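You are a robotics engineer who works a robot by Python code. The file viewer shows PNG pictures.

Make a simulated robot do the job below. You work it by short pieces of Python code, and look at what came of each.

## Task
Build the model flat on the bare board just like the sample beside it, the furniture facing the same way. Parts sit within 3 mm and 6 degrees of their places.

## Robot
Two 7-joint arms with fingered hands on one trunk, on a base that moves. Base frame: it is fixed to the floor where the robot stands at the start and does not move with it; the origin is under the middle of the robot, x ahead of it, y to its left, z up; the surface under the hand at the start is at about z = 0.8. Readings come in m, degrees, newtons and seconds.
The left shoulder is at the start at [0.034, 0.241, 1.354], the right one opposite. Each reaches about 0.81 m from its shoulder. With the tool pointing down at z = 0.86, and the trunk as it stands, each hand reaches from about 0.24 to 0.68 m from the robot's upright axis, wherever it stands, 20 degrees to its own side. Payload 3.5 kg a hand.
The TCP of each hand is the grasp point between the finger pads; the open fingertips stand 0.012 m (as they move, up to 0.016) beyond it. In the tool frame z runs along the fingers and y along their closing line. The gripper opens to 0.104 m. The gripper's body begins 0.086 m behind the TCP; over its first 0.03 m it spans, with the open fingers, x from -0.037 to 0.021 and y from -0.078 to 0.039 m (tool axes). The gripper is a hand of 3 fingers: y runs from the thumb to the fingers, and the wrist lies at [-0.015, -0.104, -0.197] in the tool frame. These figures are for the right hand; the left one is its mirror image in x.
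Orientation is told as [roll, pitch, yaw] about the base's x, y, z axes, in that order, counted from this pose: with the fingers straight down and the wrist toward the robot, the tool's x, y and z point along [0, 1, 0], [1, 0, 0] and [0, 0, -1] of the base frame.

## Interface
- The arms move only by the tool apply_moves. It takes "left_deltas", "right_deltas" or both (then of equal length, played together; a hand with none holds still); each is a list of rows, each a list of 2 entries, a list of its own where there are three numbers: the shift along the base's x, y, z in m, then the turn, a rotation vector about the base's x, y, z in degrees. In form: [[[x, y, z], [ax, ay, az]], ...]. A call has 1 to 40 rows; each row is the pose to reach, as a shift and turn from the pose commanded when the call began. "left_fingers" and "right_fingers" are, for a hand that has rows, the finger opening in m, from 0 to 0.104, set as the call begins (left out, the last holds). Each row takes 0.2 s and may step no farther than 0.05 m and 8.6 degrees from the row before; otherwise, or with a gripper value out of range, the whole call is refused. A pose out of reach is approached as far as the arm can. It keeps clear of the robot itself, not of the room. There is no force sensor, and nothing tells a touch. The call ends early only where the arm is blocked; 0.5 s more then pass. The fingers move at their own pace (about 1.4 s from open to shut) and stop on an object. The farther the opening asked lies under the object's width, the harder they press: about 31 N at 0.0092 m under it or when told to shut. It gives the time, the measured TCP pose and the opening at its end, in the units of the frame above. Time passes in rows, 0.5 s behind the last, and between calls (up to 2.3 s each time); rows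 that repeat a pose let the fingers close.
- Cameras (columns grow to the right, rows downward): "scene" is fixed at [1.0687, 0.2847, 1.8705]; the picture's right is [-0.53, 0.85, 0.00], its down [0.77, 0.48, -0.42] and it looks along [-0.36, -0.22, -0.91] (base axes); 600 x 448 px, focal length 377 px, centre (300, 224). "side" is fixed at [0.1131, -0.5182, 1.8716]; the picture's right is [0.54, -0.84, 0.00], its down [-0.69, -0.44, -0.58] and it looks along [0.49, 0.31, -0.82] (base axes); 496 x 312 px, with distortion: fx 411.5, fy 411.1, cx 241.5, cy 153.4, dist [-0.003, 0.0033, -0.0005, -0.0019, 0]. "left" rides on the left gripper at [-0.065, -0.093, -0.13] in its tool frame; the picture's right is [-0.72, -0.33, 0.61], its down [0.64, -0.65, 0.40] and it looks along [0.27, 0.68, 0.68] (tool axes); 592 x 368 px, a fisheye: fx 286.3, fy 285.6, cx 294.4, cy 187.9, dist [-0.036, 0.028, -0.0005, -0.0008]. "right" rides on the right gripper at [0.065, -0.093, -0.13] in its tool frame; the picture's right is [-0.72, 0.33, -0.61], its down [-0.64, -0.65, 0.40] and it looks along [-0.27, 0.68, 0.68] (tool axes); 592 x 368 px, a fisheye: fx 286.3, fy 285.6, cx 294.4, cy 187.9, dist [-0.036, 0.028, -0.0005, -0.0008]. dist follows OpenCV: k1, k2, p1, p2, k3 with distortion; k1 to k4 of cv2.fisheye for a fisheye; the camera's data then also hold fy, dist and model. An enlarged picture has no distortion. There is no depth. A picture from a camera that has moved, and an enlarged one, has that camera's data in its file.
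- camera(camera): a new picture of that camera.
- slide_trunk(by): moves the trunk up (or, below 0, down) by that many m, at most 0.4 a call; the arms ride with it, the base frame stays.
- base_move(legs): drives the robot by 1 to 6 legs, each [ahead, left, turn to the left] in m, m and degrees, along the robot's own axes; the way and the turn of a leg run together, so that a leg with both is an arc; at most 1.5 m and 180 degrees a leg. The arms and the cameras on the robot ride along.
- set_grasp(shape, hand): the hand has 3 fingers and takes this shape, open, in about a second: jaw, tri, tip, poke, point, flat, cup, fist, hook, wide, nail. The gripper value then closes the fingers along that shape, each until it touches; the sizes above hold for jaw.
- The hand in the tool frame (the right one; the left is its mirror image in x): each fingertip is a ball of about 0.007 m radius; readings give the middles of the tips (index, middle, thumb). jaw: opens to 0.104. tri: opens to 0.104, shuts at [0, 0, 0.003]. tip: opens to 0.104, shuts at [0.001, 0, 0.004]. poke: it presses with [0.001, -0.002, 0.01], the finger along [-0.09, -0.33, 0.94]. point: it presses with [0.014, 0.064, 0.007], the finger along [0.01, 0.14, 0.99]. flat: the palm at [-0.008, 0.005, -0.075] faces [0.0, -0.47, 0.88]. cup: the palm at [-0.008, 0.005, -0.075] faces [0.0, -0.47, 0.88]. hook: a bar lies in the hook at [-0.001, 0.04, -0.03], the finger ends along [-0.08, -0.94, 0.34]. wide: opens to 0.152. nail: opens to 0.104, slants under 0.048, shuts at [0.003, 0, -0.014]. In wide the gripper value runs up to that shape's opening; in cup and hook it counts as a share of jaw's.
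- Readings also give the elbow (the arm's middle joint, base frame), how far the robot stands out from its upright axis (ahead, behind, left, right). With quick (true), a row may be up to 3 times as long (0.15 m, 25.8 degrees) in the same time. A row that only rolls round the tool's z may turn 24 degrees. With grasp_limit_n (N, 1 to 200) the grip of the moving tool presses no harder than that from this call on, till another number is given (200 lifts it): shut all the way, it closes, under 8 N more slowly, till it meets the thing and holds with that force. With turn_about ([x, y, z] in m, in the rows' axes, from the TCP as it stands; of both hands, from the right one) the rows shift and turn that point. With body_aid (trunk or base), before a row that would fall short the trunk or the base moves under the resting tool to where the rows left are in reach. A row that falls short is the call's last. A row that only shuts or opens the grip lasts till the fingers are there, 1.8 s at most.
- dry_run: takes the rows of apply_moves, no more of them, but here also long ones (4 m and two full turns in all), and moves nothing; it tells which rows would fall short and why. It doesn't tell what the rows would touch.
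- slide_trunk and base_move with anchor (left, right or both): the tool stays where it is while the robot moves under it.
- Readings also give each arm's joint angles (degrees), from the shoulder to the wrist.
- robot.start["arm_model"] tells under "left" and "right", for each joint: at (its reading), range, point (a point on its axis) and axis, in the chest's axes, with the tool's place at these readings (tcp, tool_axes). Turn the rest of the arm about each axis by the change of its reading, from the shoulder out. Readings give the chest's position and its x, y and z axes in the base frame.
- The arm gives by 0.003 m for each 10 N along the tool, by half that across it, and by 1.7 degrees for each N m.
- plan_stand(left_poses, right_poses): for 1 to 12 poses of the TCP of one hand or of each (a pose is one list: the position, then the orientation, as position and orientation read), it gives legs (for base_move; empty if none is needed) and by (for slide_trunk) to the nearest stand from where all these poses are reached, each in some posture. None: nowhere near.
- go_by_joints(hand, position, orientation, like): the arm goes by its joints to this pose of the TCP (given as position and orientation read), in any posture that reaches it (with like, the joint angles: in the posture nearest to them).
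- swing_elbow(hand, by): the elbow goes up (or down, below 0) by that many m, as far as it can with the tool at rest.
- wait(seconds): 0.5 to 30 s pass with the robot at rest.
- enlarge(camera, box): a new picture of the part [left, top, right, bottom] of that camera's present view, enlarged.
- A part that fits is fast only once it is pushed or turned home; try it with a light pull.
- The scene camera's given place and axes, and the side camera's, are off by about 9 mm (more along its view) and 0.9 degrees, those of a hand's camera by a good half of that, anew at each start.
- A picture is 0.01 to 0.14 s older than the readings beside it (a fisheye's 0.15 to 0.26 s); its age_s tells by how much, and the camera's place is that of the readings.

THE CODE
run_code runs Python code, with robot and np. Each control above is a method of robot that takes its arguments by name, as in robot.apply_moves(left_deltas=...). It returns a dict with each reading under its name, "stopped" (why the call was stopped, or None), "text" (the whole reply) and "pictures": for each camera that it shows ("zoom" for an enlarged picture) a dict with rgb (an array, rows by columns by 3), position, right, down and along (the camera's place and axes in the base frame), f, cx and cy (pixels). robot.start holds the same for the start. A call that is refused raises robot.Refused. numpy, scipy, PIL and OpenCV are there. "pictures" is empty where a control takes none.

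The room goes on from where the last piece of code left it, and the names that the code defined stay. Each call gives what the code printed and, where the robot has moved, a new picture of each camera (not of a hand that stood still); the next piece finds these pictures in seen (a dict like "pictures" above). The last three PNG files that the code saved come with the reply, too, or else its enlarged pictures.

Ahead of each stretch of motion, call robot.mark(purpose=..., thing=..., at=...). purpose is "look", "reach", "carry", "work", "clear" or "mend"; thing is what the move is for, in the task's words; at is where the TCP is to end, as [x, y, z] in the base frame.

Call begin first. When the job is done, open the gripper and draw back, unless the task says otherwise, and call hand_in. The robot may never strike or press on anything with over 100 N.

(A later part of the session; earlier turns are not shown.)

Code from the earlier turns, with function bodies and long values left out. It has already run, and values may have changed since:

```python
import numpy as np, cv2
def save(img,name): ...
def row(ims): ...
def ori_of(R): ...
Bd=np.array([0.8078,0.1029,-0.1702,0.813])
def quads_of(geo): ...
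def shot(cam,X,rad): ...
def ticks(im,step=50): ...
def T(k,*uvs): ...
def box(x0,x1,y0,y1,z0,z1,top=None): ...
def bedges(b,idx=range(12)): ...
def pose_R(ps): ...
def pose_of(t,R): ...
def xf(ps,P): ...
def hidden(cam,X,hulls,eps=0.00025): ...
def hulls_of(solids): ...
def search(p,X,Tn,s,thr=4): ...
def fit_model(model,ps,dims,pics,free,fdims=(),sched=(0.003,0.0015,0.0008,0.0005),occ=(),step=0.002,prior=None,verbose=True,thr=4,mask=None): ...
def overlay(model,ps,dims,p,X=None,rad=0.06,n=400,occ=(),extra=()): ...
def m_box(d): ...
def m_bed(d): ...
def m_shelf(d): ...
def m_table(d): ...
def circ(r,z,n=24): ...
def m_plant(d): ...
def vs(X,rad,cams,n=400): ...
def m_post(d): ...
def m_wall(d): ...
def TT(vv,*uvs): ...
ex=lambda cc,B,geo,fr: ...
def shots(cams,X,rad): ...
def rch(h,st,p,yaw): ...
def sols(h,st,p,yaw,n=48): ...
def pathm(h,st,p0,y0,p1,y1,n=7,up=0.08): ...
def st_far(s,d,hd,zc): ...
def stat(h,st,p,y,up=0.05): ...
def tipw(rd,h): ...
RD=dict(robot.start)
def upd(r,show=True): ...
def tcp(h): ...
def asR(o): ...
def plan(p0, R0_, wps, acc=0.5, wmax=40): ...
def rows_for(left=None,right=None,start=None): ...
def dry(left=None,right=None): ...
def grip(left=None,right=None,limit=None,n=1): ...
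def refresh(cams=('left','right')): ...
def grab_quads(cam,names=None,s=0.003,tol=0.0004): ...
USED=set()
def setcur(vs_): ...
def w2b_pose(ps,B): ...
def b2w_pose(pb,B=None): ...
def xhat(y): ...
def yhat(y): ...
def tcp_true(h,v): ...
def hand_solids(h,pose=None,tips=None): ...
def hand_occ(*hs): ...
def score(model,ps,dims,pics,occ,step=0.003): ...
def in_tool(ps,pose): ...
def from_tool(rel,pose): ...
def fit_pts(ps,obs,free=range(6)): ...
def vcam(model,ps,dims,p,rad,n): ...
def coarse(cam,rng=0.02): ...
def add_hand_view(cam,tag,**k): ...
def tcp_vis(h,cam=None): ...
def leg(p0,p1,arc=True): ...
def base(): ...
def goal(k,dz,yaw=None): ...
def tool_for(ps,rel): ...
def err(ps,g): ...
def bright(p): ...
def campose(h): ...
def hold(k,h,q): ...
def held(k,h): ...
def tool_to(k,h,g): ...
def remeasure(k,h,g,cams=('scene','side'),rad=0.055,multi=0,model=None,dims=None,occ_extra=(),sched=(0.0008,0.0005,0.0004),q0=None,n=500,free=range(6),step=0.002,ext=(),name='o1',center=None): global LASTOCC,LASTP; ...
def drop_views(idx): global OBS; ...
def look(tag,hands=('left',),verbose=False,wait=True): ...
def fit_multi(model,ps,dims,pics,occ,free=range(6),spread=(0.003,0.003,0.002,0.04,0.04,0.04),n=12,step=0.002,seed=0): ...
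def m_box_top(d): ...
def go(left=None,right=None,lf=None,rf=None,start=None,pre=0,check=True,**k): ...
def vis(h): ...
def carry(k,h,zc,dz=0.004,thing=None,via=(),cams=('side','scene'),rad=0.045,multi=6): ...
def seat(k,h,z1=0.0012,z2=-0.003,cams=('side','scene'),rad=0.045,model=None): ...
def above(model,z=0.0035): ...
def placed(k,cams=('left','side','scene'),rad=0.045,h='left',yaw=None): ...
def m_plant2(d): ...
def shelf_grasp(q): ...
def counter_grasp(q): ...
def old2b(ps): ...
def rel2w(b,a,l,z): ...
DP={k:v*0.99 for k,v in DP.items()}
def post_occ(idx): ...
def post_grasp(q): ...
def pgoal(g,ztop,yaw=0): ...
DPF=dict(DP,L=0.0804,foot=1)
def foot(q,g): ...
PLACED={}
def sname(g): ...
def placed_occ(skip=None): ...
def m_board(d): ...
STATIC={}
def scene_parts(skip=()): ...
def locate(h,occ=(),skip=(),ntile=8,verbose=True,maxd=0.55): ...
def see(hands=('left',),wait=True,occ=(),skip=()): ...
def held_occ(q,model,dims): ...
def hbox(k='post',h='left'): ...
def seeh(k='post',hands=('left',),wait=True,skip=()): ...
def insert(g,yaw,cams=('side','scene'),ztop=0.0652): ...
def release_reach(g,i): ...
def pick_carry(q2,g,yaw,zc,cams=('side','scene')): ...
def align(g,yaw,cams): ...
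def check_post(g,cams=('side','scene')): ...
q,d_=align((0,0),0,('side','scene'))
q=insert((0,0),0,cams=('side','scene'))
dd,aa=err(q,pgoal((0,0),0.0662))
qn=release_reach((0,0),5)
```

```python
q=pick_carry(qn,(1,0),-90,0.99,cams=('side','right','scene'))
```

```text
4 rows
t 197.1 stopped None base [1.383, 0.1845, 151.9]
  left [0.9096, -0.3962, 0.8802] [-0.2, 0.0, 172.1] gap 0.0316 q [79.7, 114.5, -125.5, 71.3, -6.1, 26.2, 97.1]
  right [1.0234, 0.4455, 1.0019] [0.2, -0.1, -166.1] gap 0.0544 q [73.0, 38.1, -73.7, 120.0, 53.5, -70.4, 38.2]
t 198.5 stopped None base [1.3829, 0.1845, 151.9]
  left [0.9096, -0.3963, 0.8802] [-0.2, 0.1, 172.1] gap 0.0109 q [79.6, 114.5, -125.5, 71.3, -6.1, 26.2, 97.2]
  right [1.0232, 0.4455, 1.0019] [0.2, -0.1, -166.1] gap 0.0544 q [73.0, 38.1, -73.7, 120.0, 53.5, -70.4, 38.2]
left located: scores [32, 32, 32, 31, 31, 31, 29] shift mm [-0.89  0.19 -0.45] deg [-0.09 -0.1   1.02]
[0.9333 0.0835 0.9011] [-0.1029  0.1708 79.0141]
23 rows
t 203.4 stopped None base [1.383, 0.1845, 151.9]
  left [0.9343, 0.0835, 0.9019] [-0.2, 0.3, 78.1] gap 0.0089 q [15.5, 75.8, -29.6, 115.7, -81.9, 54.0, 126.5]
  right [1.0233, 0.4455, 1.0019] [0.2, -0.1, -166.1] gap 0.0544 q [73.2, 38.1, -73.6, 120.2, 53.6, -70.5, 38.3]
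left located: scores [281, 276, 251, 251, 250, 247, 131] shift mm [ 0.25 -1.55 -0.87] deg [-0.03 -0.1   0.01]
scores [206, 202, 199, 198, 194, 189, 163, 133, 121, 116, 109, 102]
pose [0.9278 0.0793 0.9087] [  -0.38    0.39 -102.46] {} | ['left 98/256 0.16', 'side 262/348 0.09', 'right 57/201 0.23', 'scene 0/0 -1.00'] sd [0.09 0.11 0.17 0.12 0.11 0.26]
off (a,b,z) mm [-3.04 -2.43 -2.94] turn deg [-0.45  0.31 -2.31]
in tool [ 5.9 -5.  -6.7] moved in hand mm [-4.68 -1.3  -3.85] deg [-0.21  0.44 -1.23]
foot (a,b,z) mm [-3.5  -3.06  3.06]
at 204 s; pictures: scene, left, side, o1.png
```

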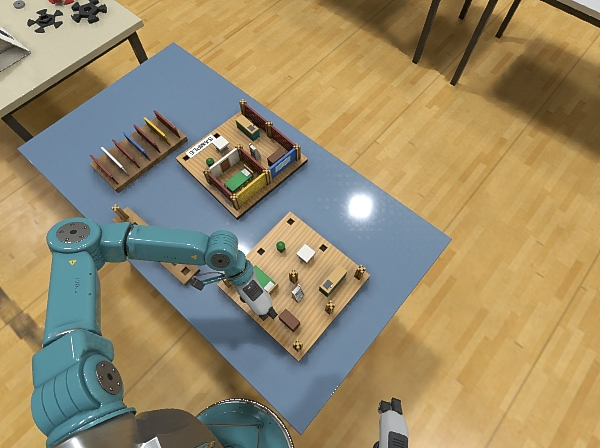

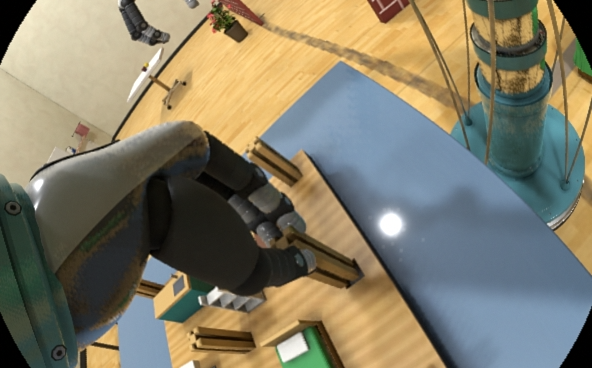

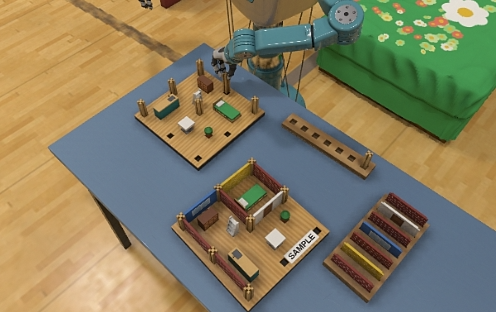

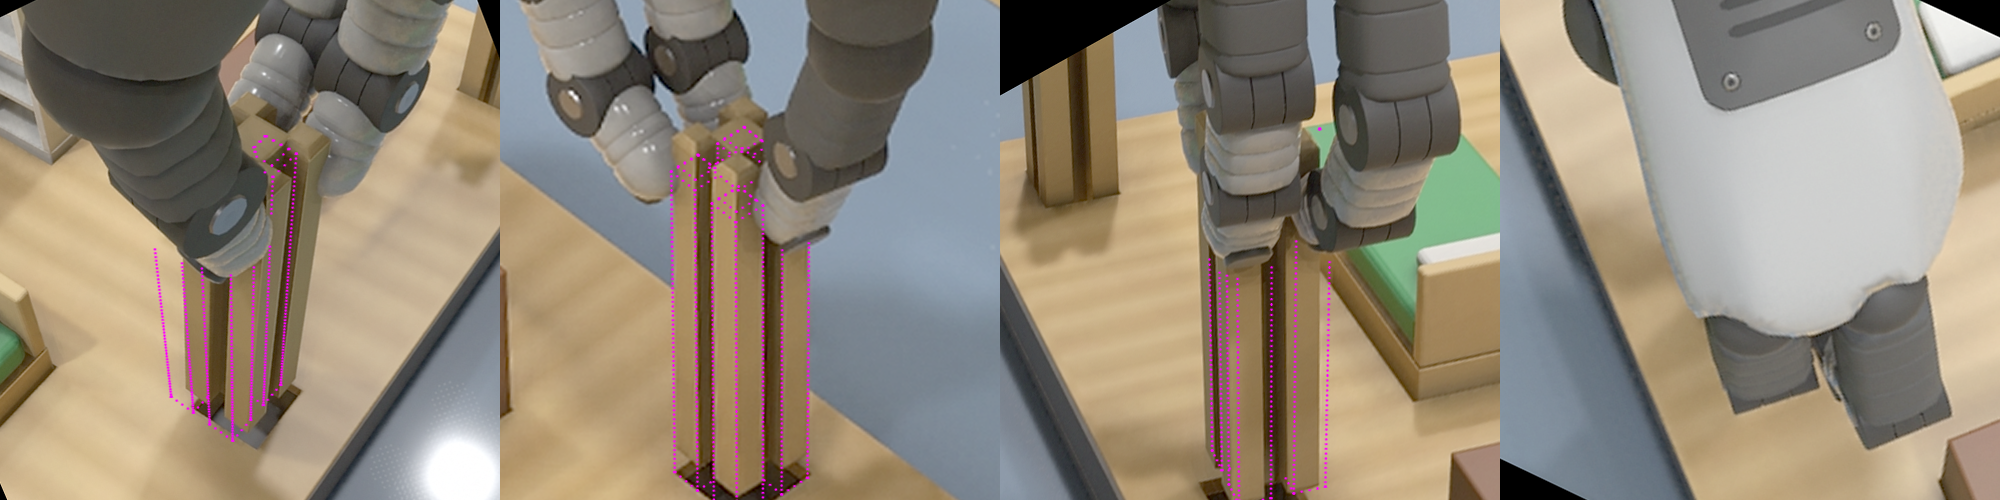

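```python
def typical(yawoff=0):
    p,R=tcp_vis('left'); return from_tool((np.array([0.002,-0.0015,-0.0098]),asR(180+yawoff).T@np.eye(3)),(p,R))
q0=typical(); print(q0[:3],np.degrees(q0[3:]))
q=remeasure('post','left',pgoal((1,0),0.088,-90),cams=('side','right'),rad=0.055,multi=14,dims=DPF,occ_extra=placed_occ(),q0=q0); foot(q,(1,0))
```

```text
[0.9323 0.0819 0.9118] [  -0.3604   -0.1175 -102.0664]
scores [452, 452, 452, 452, 452, 452, 452, 451, 451, 451, 260, 225, 225, 223, 216, 201, 152, 142, 118, 117, 113, 112, 108, 106, 90, 86, 85, 68]
pose [0.9326 0.0828 0.9118] [  -1.53    1.81 -102.76] {} | ['left 276/288 0.08', 'side 307/331 0.07', 'right 200/210 0.07'] sd [0.05 0.07 0.09 0.08 0.06 0.12]
off (a,b,z) mm [1.06 1.92 0.15] turn deg [-1.86  1.46 -2.61]
in tool [ 1.9 -0.5 -9.8] moved in hand mm [0.26 0.97 0.01] deg [-1.18  1.91 -0.7 ]
foot (a,b,z) mm [-1.1  -0.69  6.22]
at 204 s; pictures: o1.png
```

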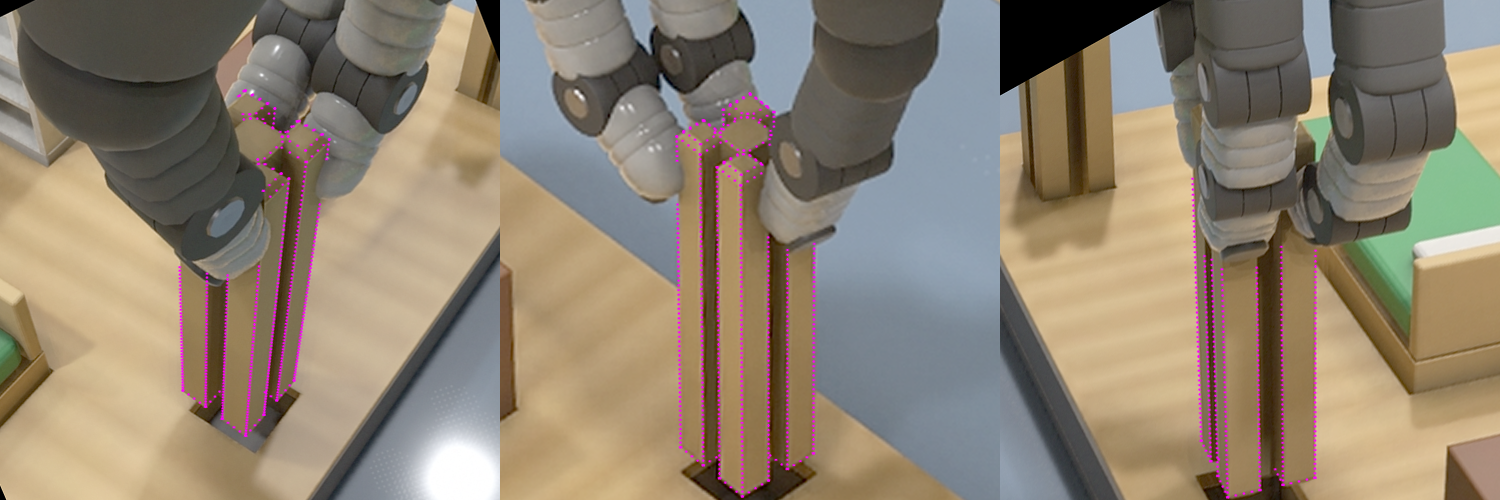

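```python
q=insert((1,0),-90,cams=('side','right'))
dd,aa=err(q,pgoal((1,0),0.0662,-90)); assert abs(dd[2])<0.0008
qn=release_reach((1,0),6)
```

```text
7 rows
t 205.6 stopped None base [1.3829, 0.1845, 151.9]
  left [0.9331, 0.0822, 0.8803] [-1.6, -1.8, 80.8] gap 0.0086 q [13.0, 74.2, -30.2, 112.1, -80.2, 50.8, 123.9]
  right [1.0234, 0.4455, 1.002] [0.2, -0.1, -166.1] gap 0.0544 q [73.2, 38.1, -73.6, 120.2, 53.6, -70.5, 38.3]
left located: scores [266, 266, 228, 228, 227, 225, 195] shift mm [ 0.79 -0.18 -0.37] deg [-0.03 -0.13 -0.01]
scores [304, 304, 304, 283, 237, 67]
pose [0.9301 0.0818 0.89  ] [  -0.34   -0.89 -101.02] {} | ['left 203/214 0.07', 'side 230/257 0.08', 'right 121/137 0.06'] sd [0.05 0.08 0.1  0.12 0.08 0.14]
off (a,b,z) mm [-1.24  0.51  0.14] turn deg [-0.17 -0.94 -0.88]
in tool [  2.5  -0.3 -10. ] moved in hand mm [-0.48  0.3   0.2 ] deg [-0.5  -0.91 -1.09]
foot (a,b,z) mm [  0.11   0.26 -15.65]
off (a,b,z) mm [-1.24  0.51  0.14] turn deg [-0.17 -0.94 -0.88]
t 211.2 stopped None base [1.383, 0.1845, 151.9]
  left [0.9327, 0.083, 0.8786] [-1.6, -1.6, 80.8] gap 0.0292 q [13.0, 74.1, -30.3, 112.0, -80.3, 50.8, 123.9]
  right [1.0232, 0.4455, 1.0019] [0.2, -0.1, -166.1] gap 0.0544 q [73.2, 38.1, -73.6, 120.2, 53.6, -70.5, 38.3]
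18 rows
t 215.3 stopped None base [1.383, 0.1845, 151.9]
  left [0.9037, -0.4423, 0.9085] [-0.1, -0.1, 172.1] gap 0.0292 q [61.1, 107.9, -121.3, 57.4, 18.4, 39.2, 84.7]
  right [1.0233, 0.4456, 1.0019] [0.2, -0.1, -166.1] gap 0.0544 q [73.3, 38.1, -73.5, 120.3, 53.8, -70.6, 38.3]
scores [499, 499, 499, 499, 499, 176]
pose [0.9312 0.081  0.8899] [  0.     0.   -11.57] {} | ['side 291/307 0.07', 'scene 323/330 0.06', 'right 280/293 0.07'] sd [0.03 0.04 0.07 0.13]
post (1, 0) off (a,b,z) mm [ 0.01 -0.07  0.06] turn deg [ 0.    0.   -1.42]
left located: scores [90, 90, 90, 90, 90, 90, 89] shift mm [ 0.77  0.42 -0.33] deg [ 0.   -0.11  0.44]
scores [162, 161, 161, 161, 161, 148]
pose [ 0.9045 -0.4438  0.8888] [ 0.    0.   -7.84] {} | ['left 279/284 0.05'] sd [0.08 0.05]
rack post off [0.0129 0.0109 0.    ]
at 216 s; pictures: scene, left, side, o1.png, o2.png
```

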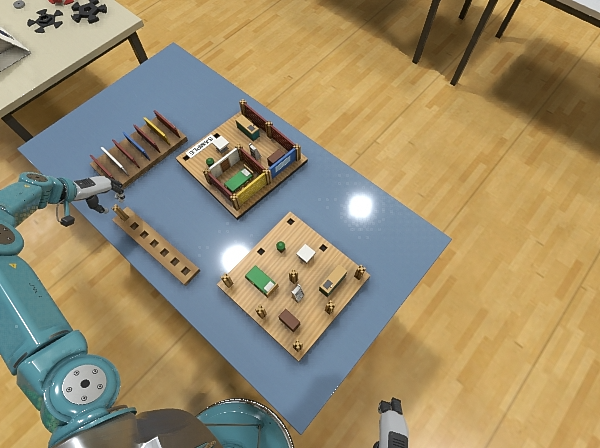

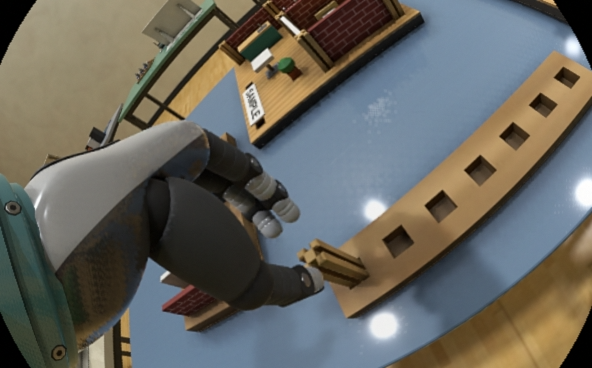

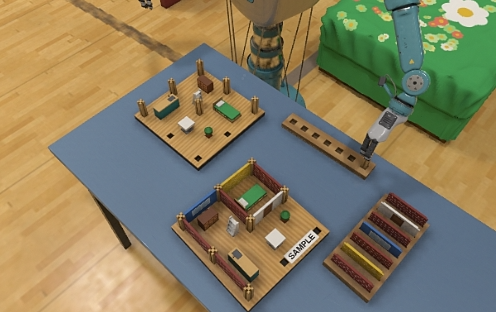

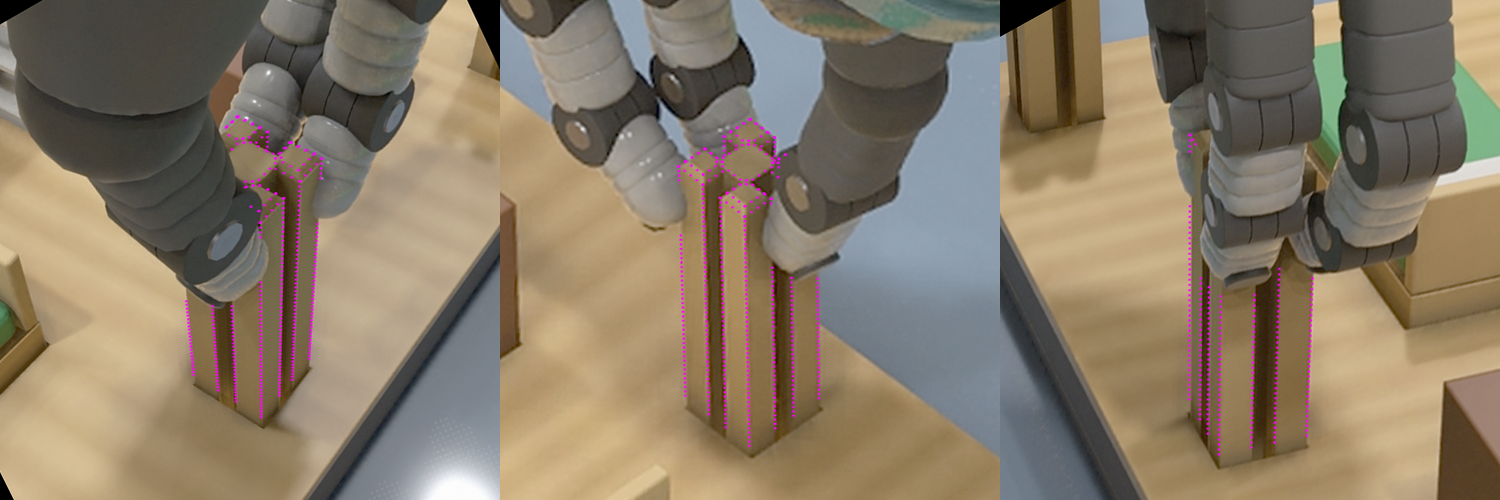

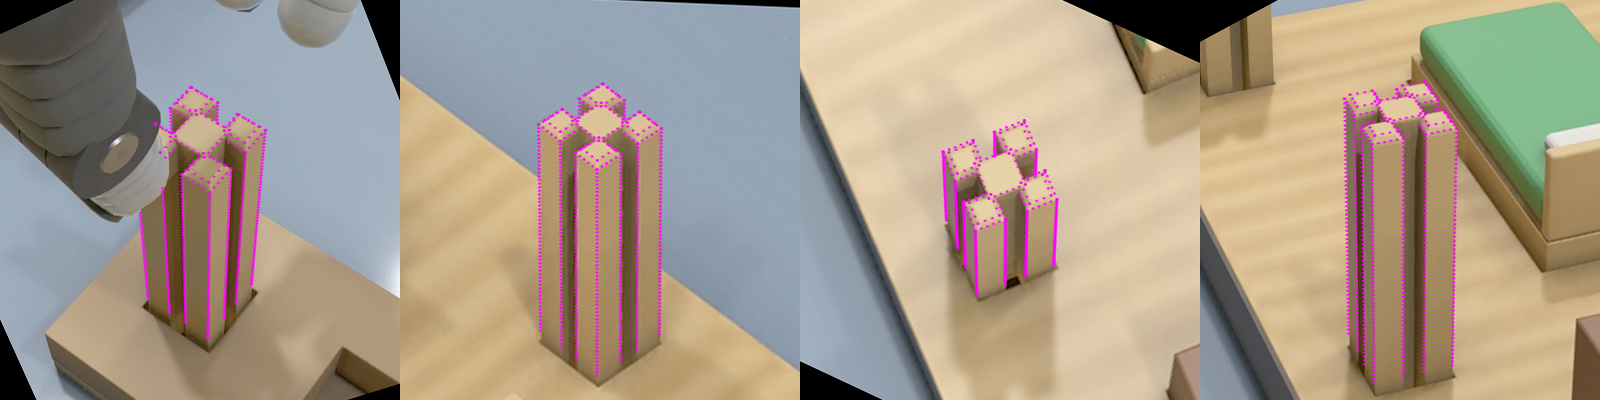

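```python
def pick_carry(q2,g,yaw,zc,cams=('side','scene')):
    gt,yw=post_grasp(q2)
    go([(gt,yw,0.07)],start=vis('left')); grip(left=0.0,limit=12)
    assert 0.007<RD['left_finger_gap']<0.017
    refresh(('left',)); hold('post','left',typical())
    p0,Rr=tcp_vis('left'); p,R=tool_to('post','left',pgoal(g,0.088,yaw)); print(p,ori_of(R))
    robot.mark(purpose='carry',thing='post',at=p.tolist())
    go([(p0+[0,0,0.02],Rr,0.07),(np.r_[p0[:2],zc],Rr,0.18,0.02),(np.r_[p[:2],zc],R,0.23,0.02),(p,R,0.1)],start=vis('left'))
    seeh(skip=(sname(g),))
    q=remeasure('post','left',pgoal(g,0.088,yaw),cams=cams,rad=0.055,multi=12,dims=DPF,occ_extra=placed_occ()); foot(q,g); return q
q=pick_carry(qn,(0,-1),0,0.94,cams=('side','scene'))
```

```text
4 rows
t 216.9 stopped None base [1.383, 0.1845, 151.9]
  left [0.9041, -0.4413, 0.8806] [-0.1, -0.1, 172.1] gap 0.0292 q [68.4, 103.6, -132.9, 53.2, 25.6, 40.1, 79.8]
  right [1.0232, 0.4455, 1.0019] [0.2, -0.1, -166.1] gap 0.0544 q [73.3, 38.1, -73.5, 120.3, 53.8, -70.6, 38.3]
t 218.0 stopped None base [1.3829, 0.1845, 151.9]
  left [0.9043, -0.4413, 0.8802] [0.0, -0.1, 172.1] gap 0.0101 q [68.5, 103.5, -133.1, 53.2, 25.7, 40.0, 79.7]
  right [1.0233, 0.4455, 1.0019] [0.2, -0.1, -166.1] gap 0.0544 q [73.3, 38.1, -73.5, 120.2, 53.8, -70.6, 38.3]
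[ 0.7792 -0.0217  0.9019] [  0.      -0.     169.8539]
16 rows
t 221.8 stopped None base [1.3829, 0.1845, 151.9]
  left [0.7781, -0.0212, 0.9007] [0.0, -0.1, 170.1] gap 0.0089 q [-38.8, 116.8, -1.8, 111.0, 25.0, -28.9, 107.8]
  right [1.023, 0.4456, 1.0021] [0.2, -0.1, -166.1] gap 0.0544 q [73.6, 38.1, -73.3, 120.5, 54.0, -70.9, 38.4]
left located: scores [843, 843, 842, 841, 834, 825, 439] shift mm [-0.64  1.42 -0.35] deg [ 0.04  0.   -0.02]
scores [398, 398, 398, 398, 397, 397, 397, 388, 177, 173, 163, 148, 140, 137, 124, 123, 122, 117, 115, 113, 108, 105, 93, 82]
pose [ 0.7793 -0.0239  0.9113] [ -0.44   0.09 -16.56] {} | ['left 257/290 0.08', 'side 249/277 0.08', 'scene 248/302 0.08'] sd [0.06 0.05 0.09 0.09 0.11 0.16]
off (a,b,z) mm [-1.   -0.09 -0.43] turn deg [-0.45 -0.02 -6.41]
in tool [ 2.2 -0.7 -9.7] moved in hand mm [-0.81 -0.07 -0.06] deg [-0.38 -0.09 -6.68]
foot (a,b,z) mm [-1.01 -0.73  5.58]
at 222 s; pictures: scene, left, side, o1.png
```

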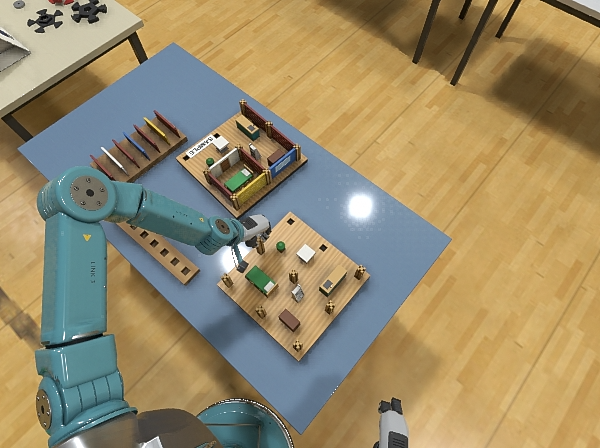

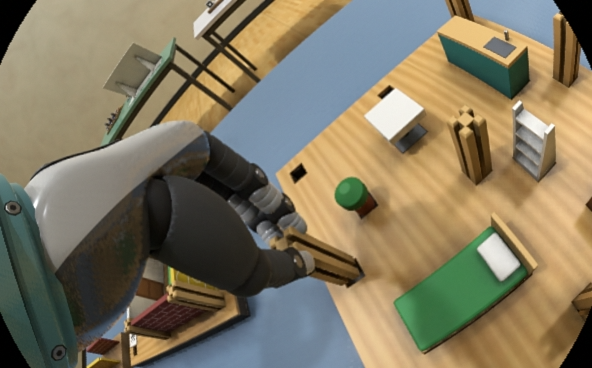

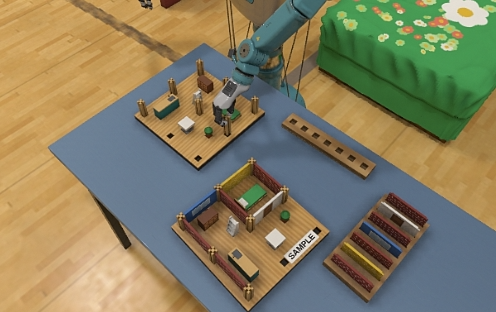

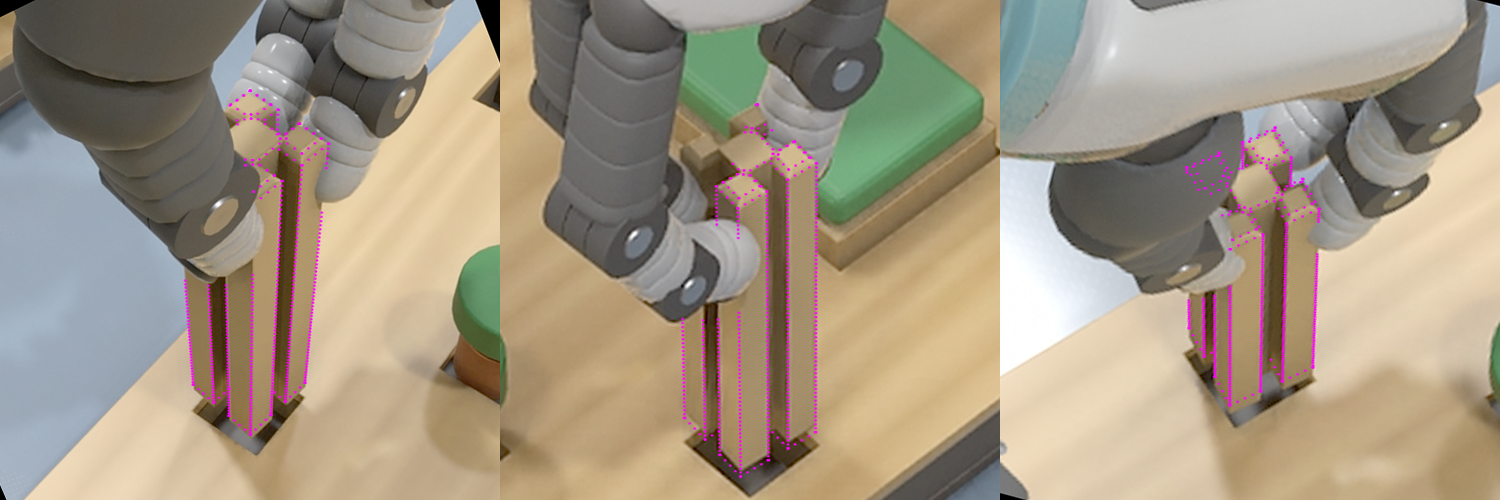

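```python
import inspect
robot.mark(purpose='carry',thing='post',at=tool_to('post','left',pgoal((0,-1),0.085,0))[0].tolist())
q,d_=align((0,-1),0,('side','scene'))
```

```text
4 rows
t 223.3 stopped None base [1.383, 0.1845, 151.9]
  left [0.7798, -0.0222, 0.8985] [0.0, -0.2, 176.6] gap 0.0098 q [-41.5, 116.7, 1.4, 111.8, 27.4, -34.5, 111.1]
  right [1.0232, 0.4455, 1.0019] [0.2, -0.1, -166.1] gap 0.0544 q [73.6, 38.1, -73.3, 120.4, 54.0, -70.9, 38.4]
left located: scores [778, 772, 771, 771, 769, 769, 411] shift mm [ 1.26 -0.82  0.52] deg [-0.08 -0.02  0.02]
scores [417, 417, 413, 413, 393, 89]
pose [ 0.7802 -0.0245  0.9077] [-0.21 -0.21 -9.81] {} | ['left 268/291 0.06', 'side 230/257 0.06', 'scene 241/299 0.06'] sd [0.06 0.05 0.09 0.09 0.11 0.14]
off (a,b,z) mm [-0.07 -0.58 -0.96] turn deg [-0.17 -0.24  0.33]
in tool [ 2.  -0.8 -9.5] moved in hand mm [ 0.09  0.22 -0.22] deg [ 0.21 -0.2   0.47]
foot (a,b,z) mm [ 0.28 -0.82  2.04]
at 224 s; pictures: scene, left, side, o2.png
```

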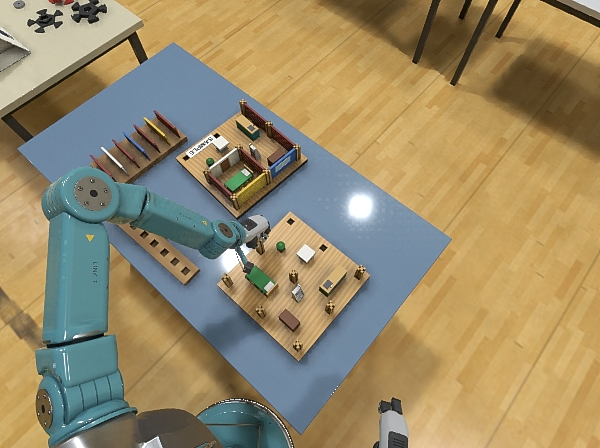

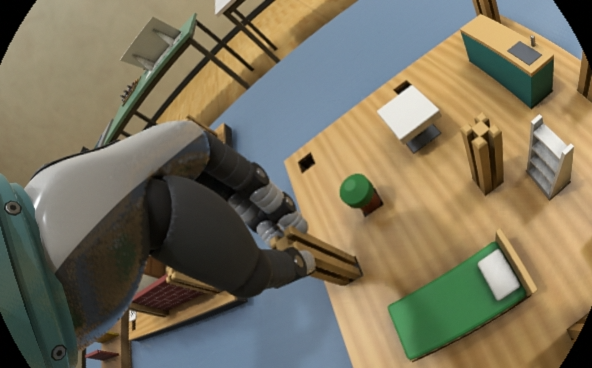

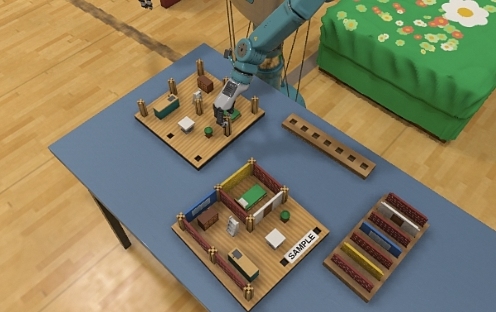

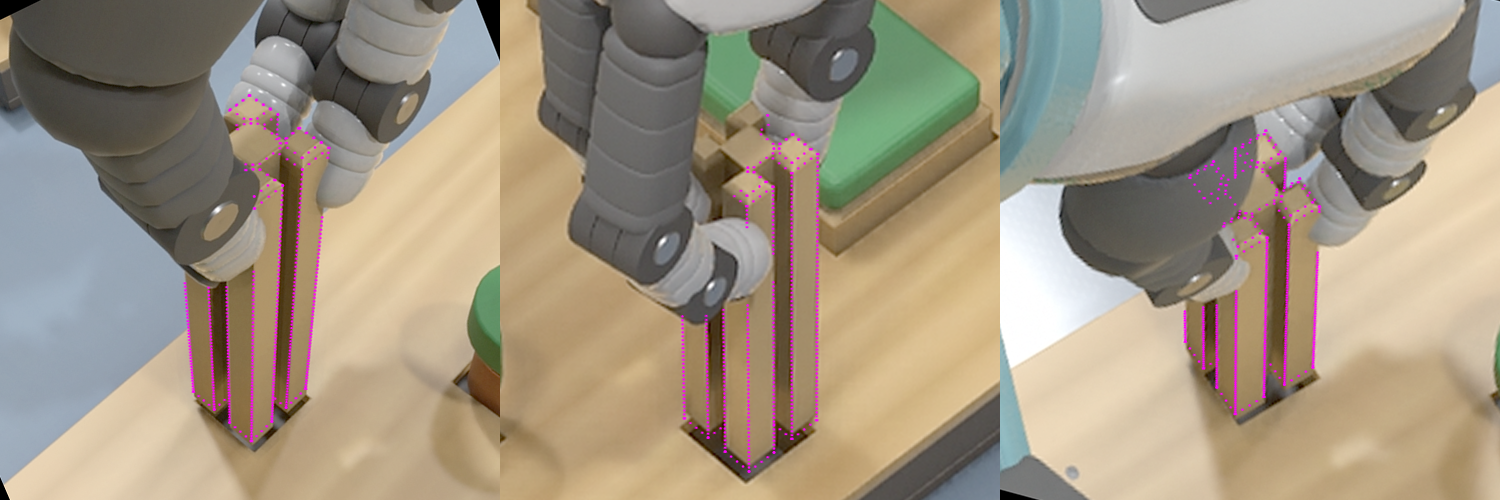

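```python
q=insert((0,-1),0,cams=('side','scene'))
print(STATIC.keys()); print(USED)
```

```text
5 rows
t 225.2 stopped None base [1.383, 0.1845, 151.9]
  left [0.7789, -0.0211, 0.8877] [-0.6, -0.7, 175.9] gap 0.0109 q [-46.1, 115.0, 5.2, 110.4, 24.1, -34.5, 112.2]
  right [1.0237, 0.445, 1.0005] [0.2, -0.1, -166.1] gap 0.0544 q [73.5, 38.1, -73.3, 120.4, 54.0, -70.9, 38.4]
left located: scores [839, 833, 832, 832, 832, 786, 559] shift mm [-0.17 -0.52  1.28] deg [ 0.05 -0.03 -0.02]
scores [279, 277, 250, 245, 240, 65]
pose [ 0.7806 -0.0199  0.9029] [  0.12  -0.41 -13.95] {} | ['left 186/226 0.05', 'side 101/126 0.05', 'scene 192/234 0.07'] sd [0.13 0.1  0.24 0.19 0.25 0.17]
off (a,b,z) mm [-0.41  4.02 13.04] turn deg [ 0.2  -0.38 -3.8 ]
in tool [ -0.7  -1.4 -16.9] moved in hand mm [0.88 2.54 7.42] deg [-0.32 -0.74 -3.63]
foot (a,b,z) mm [ 0.13  4.29 -2.76]
dict_keys(['board', 'bed', 'plant', 'table', 'shelf', 'counter', 'cab', (1, -1), (-1, 1), (0, 1), (1, 1), (0, 0), (1, 0)])
{'bed', 's21', 's02', 'plant', 'table', 's22', 'cab', 's11', 'shelf', 's20', 's12', 'counter'}
at 226 s; pictures: scene, left, side, o1.png
```

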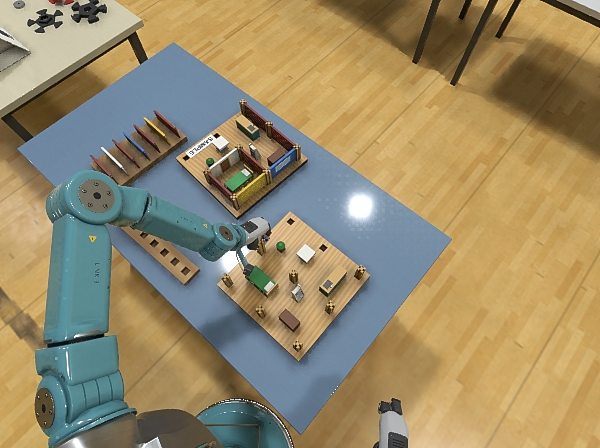

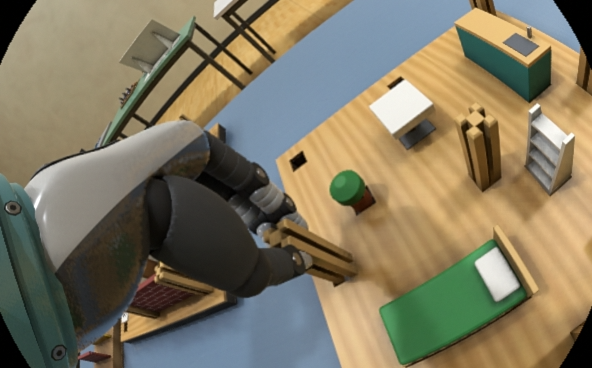

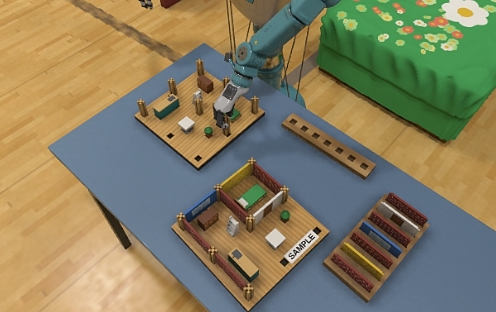

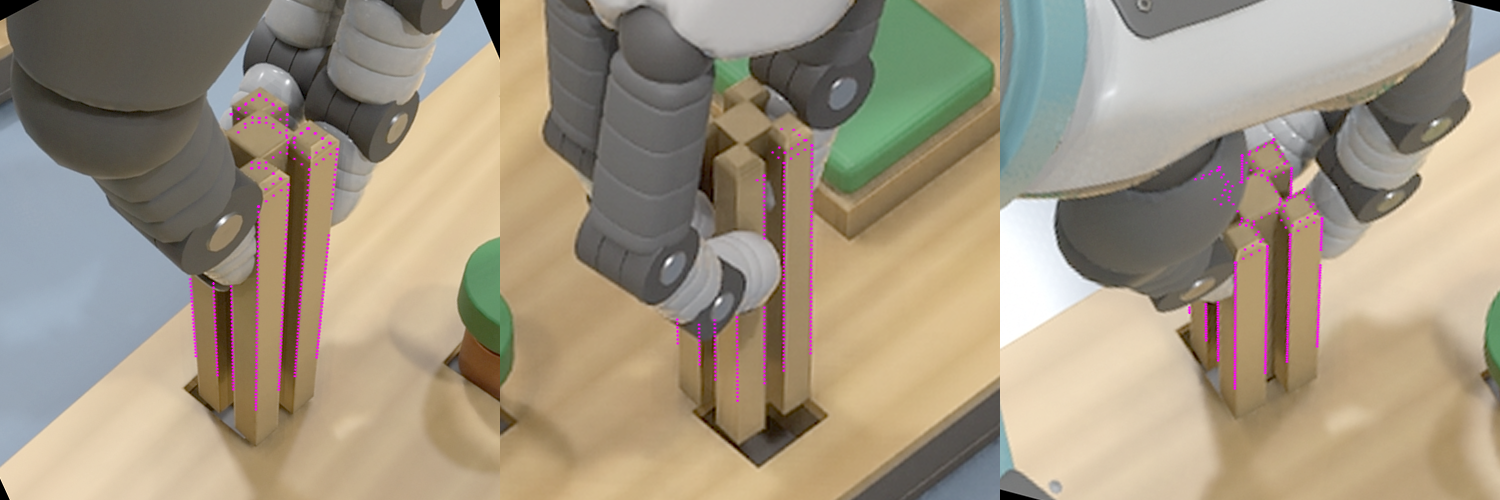

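```python
p0,R0=tcp('left')
robot.mark(purpose='mend',thing='post',at=(p0+[0,0,0.004]).tolist())
r=robot.apply_moves(left_deltas=[[[0,0,0.006],[0,0,0]],[[0,0,0.011],[0,0,0]]]); upd(r)
seeh(skip=(sname((0,-1)),))
gl=pgoal((0,-1),0.086)
q0_=gl.copy(); q0_[:2]=held('post','left')[:2]
q=remeasure('post','left',gl,cams=('side','scene'),rad=0.055,multi=8,dims=DPF,occ_extra=placed_occ(),name='o2',q0=q0_); foot(q,(0,-1))
```

```text
t 226.5 stopped None base [1.383, 0.1845, 151.9]
  left [0.78, -0.0223, 0.8923] [-0.3, -0.3, 175.8] gap 0.0088 q [-43.6, 115.0, 3.3, 111.2, 25.4, -34.5, 111.0]
  right [1.0238, 0.445, 1.0023] [0.2, -0.1, -166.1] gap 0.0544 q [73.6, 38.1, -73.3, 120.4, 54.0, -70.9, 38.4]
left located: scores [759, 757, 756, 756, 754, 738, 234] shift mm [-0.13 -1.15  0.81] deg [-0.07 -0.06  0.04]
scores [305, 305, 304, 304, 304, 303, 303, 139, 118, 115, 84, 84, 83, 76, 76, 58]
pose [ 0.7826 -0.02    0.9095] [ -3.46   0.18 -14.69] {} | ['left 189/191 0.06', 'side 235/295 0.08', 'scene 136/137 0.09'] sd [0.07 0.05 0.08 0.07 0.1  0.17]
off (a,b,z) mm [ 1.49  4.3  -0.21] turn deg [-3.42 -0.57 -4.55]
in tool [ -2.6  -2.3 -18.8] moved in hand mm [ 1.05  1.85 -0.21] deg [-3.47  0.04 -4.55]
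foot (a,b,z) mm [ 2.11 -0.62  3.94]
at 227 s; pictures: scene, left, side, o2.png
```

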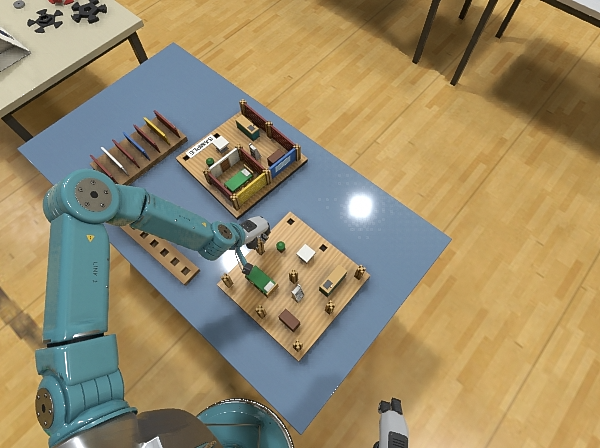

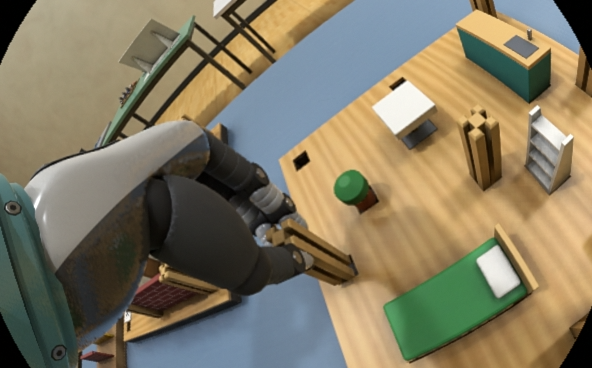

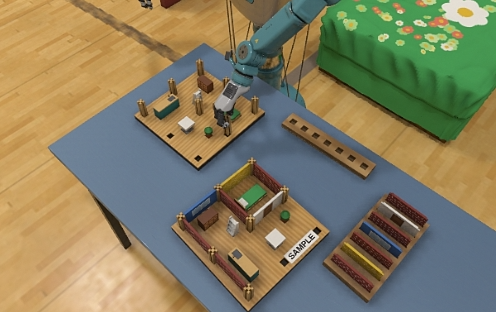

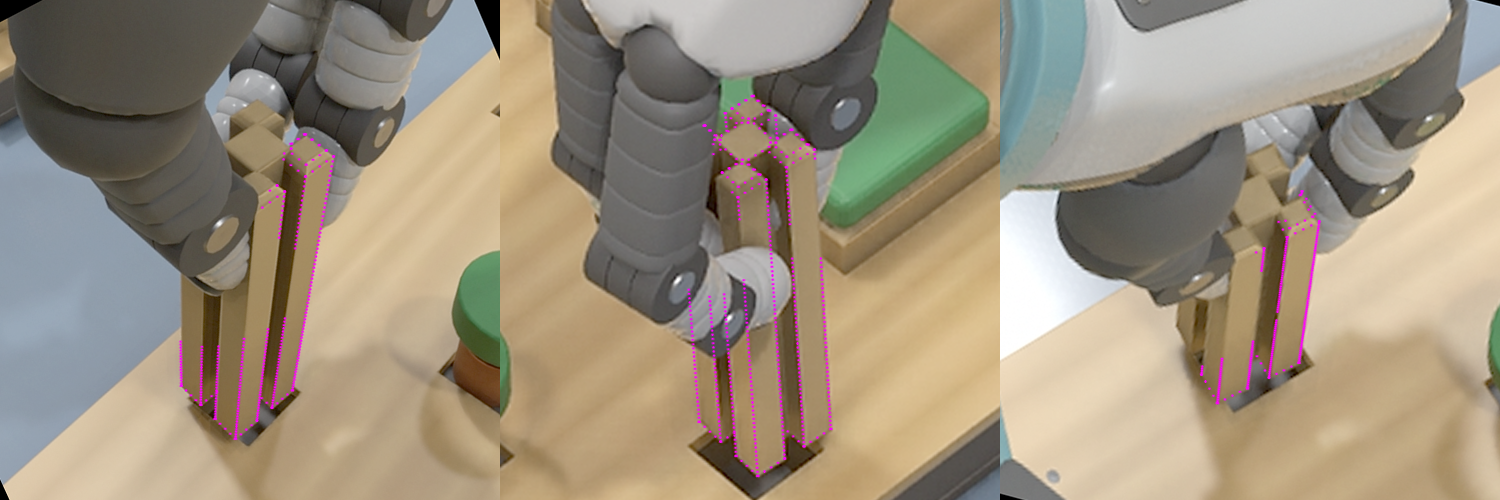

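```python
robot.mark(purpose='mend',thing='post',at=tool_to('post','left',pgoal((0,-1),0.085,0))[0].tolist())
q,d_=align((0,-1),0,('side','scene'))
```

```text
4 rows
t 228.1 stopped None base [1.383, 0.1845, 151.9]
  left [0.7786, -0.0244, 0.8904] [-3.8, -0.4, -179.5] gap 0.0089 q [-43.4, 112.2, 4.2, 110.8, 26.2, -34.9, 113.0]
  right [1.0237, 0.4449, 1.0021] [0.2, -0.1, -166.1] gap 0.0544 q [73.6, 38.1, -73.3, 120.4, 54.0, -70.9, 38.4]
left located: scores [756, 756, 756, 679, 261, 259, 203] shift mm [-1.04 -0.15  0.8 ] deg [0.03 0.02 0.06]
scores [306, 306, 305, 254, 225, 73]
pose [ 0.7807 -0.0227  0.9091] [ -0.19   0.08 -10.57] {} | ['left 181/184 0.05', 'side 208/285 0.08', 'scene 153/162 0.06'] sd [0.07 0.06 0.1  0.07 0.09 0.19]
off (a,b,z) mm [0.14 1.27 0.4 ] turn deg [-0.2   0.04 -0.43]
in tool [ -2.7  -2.4 -18.5] moved in hand mm [ 0.1   0.09 -0.3 ] deg [-0.18  0.1  -0.38]
foot (a,b,z) mm [0.08 0.98 3.4 ]
at 229 s; pictures: scene, left, side, o2.png
```

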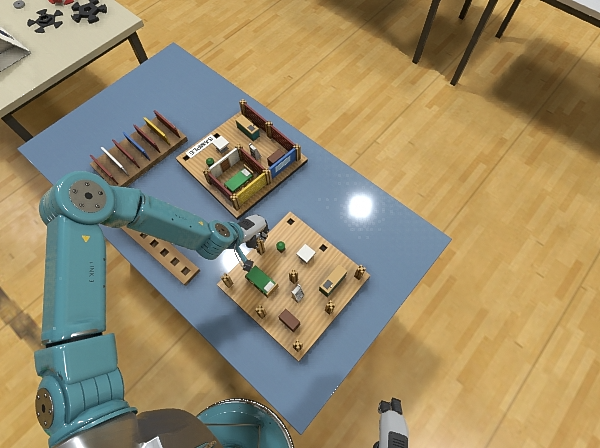

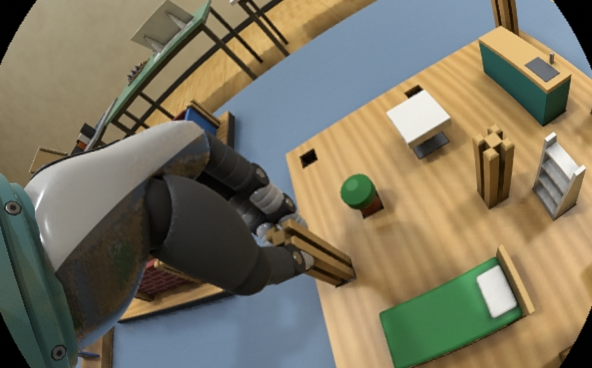

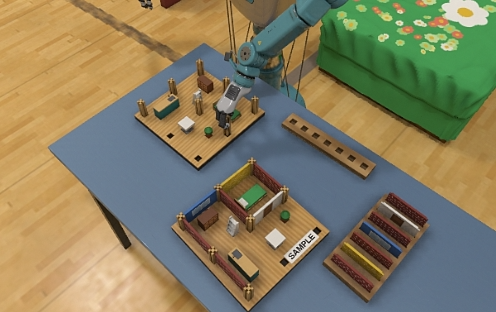

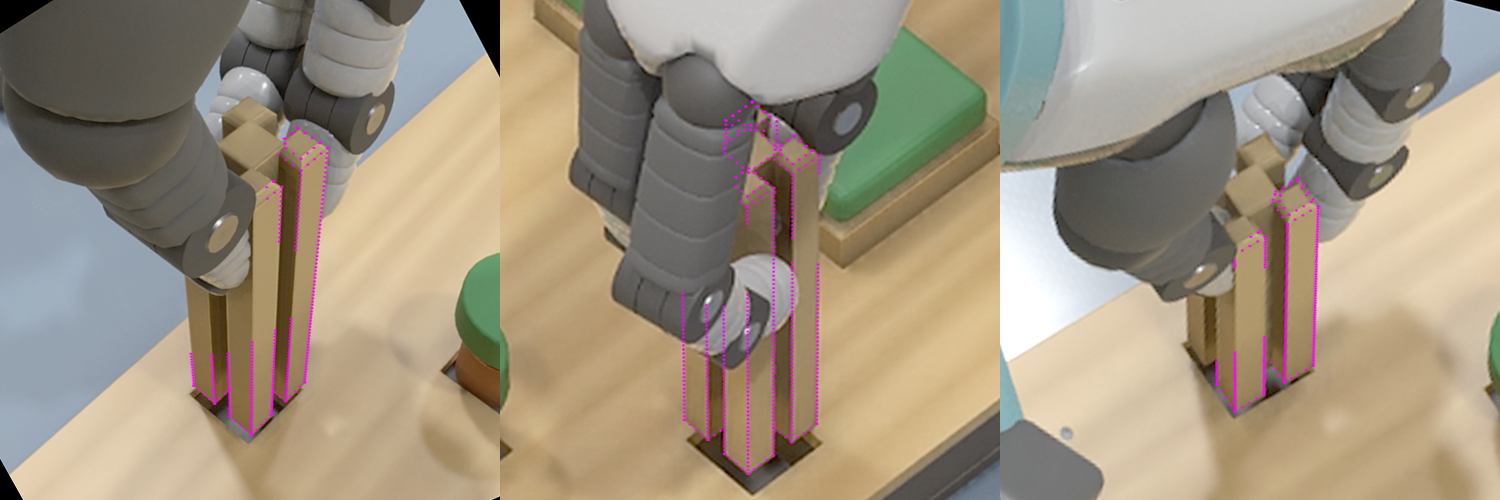

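```python
g=(0,-1)
w=[(*tool_to('post','left',pgoal(g,0.0838)),0.008),(*tool_to('post','left',pgoal(g,0.0795)),0.008)]
robot.mark(purpose='work',thing='post',at=w[-1][0].tolist())
go(w,start=vis('left')); seeh(skip=(sname(g),))
q=remeasure('post','left',pgoal(g,0.0795),cams=('side','scene'),rad=0.055,dims=DP|{'L':0.076},multi=3,occ_extra=placed_occ()); foot(q,g)
```

```text
5 rows
t 229.9 stopped None base [1.383, 0.1845, 151.9]
  left [0.7776, -0.0268, 0.8849] [-3.8, -0.4, -179.0] gap 0.0089 q [-45.7, 111.8, 5.9, 110.1, 25.2, -35.1, 113.9]
  right [1.0236, 0.445, 1.002] [0.2, -0.1, -166.1] gap 0.0544 q [73.6, 38.1, -73.3, 120.4, 54.0, -70.9, 38.4]
left located: scores [744, 744, 744, 744, 744, 744, 278] shift mm [-0.16 -1.    0.21] deg [-0.04 -0.05  0.04]
scores [264, 257, 254, 229, 144, 65]
pose [ 0.78   -0.0248  0.9033] [ -0.18   0.4  -10.14] {} | ['left 148/158 0.04', 'side 184/253 0.07', 'scene 137/143 0.05'] sd [0.08 0.06 0.12 0.14 0.18 0.19]
off (a,b,z) mm [-0.19 -0.86  0.14] turn deg [-0.25  0.36  0.  ]
in tool [ -2.6  -2.1 -19.1] moved in hand mm [-0.3  -0.13  0.58] deg [ 0.01  0.31 -0.07]
foot (a,b,z) mm [-0.71 -1.22 -2.35]
at 230 s; pictures: scene, left, side, o1.png
```

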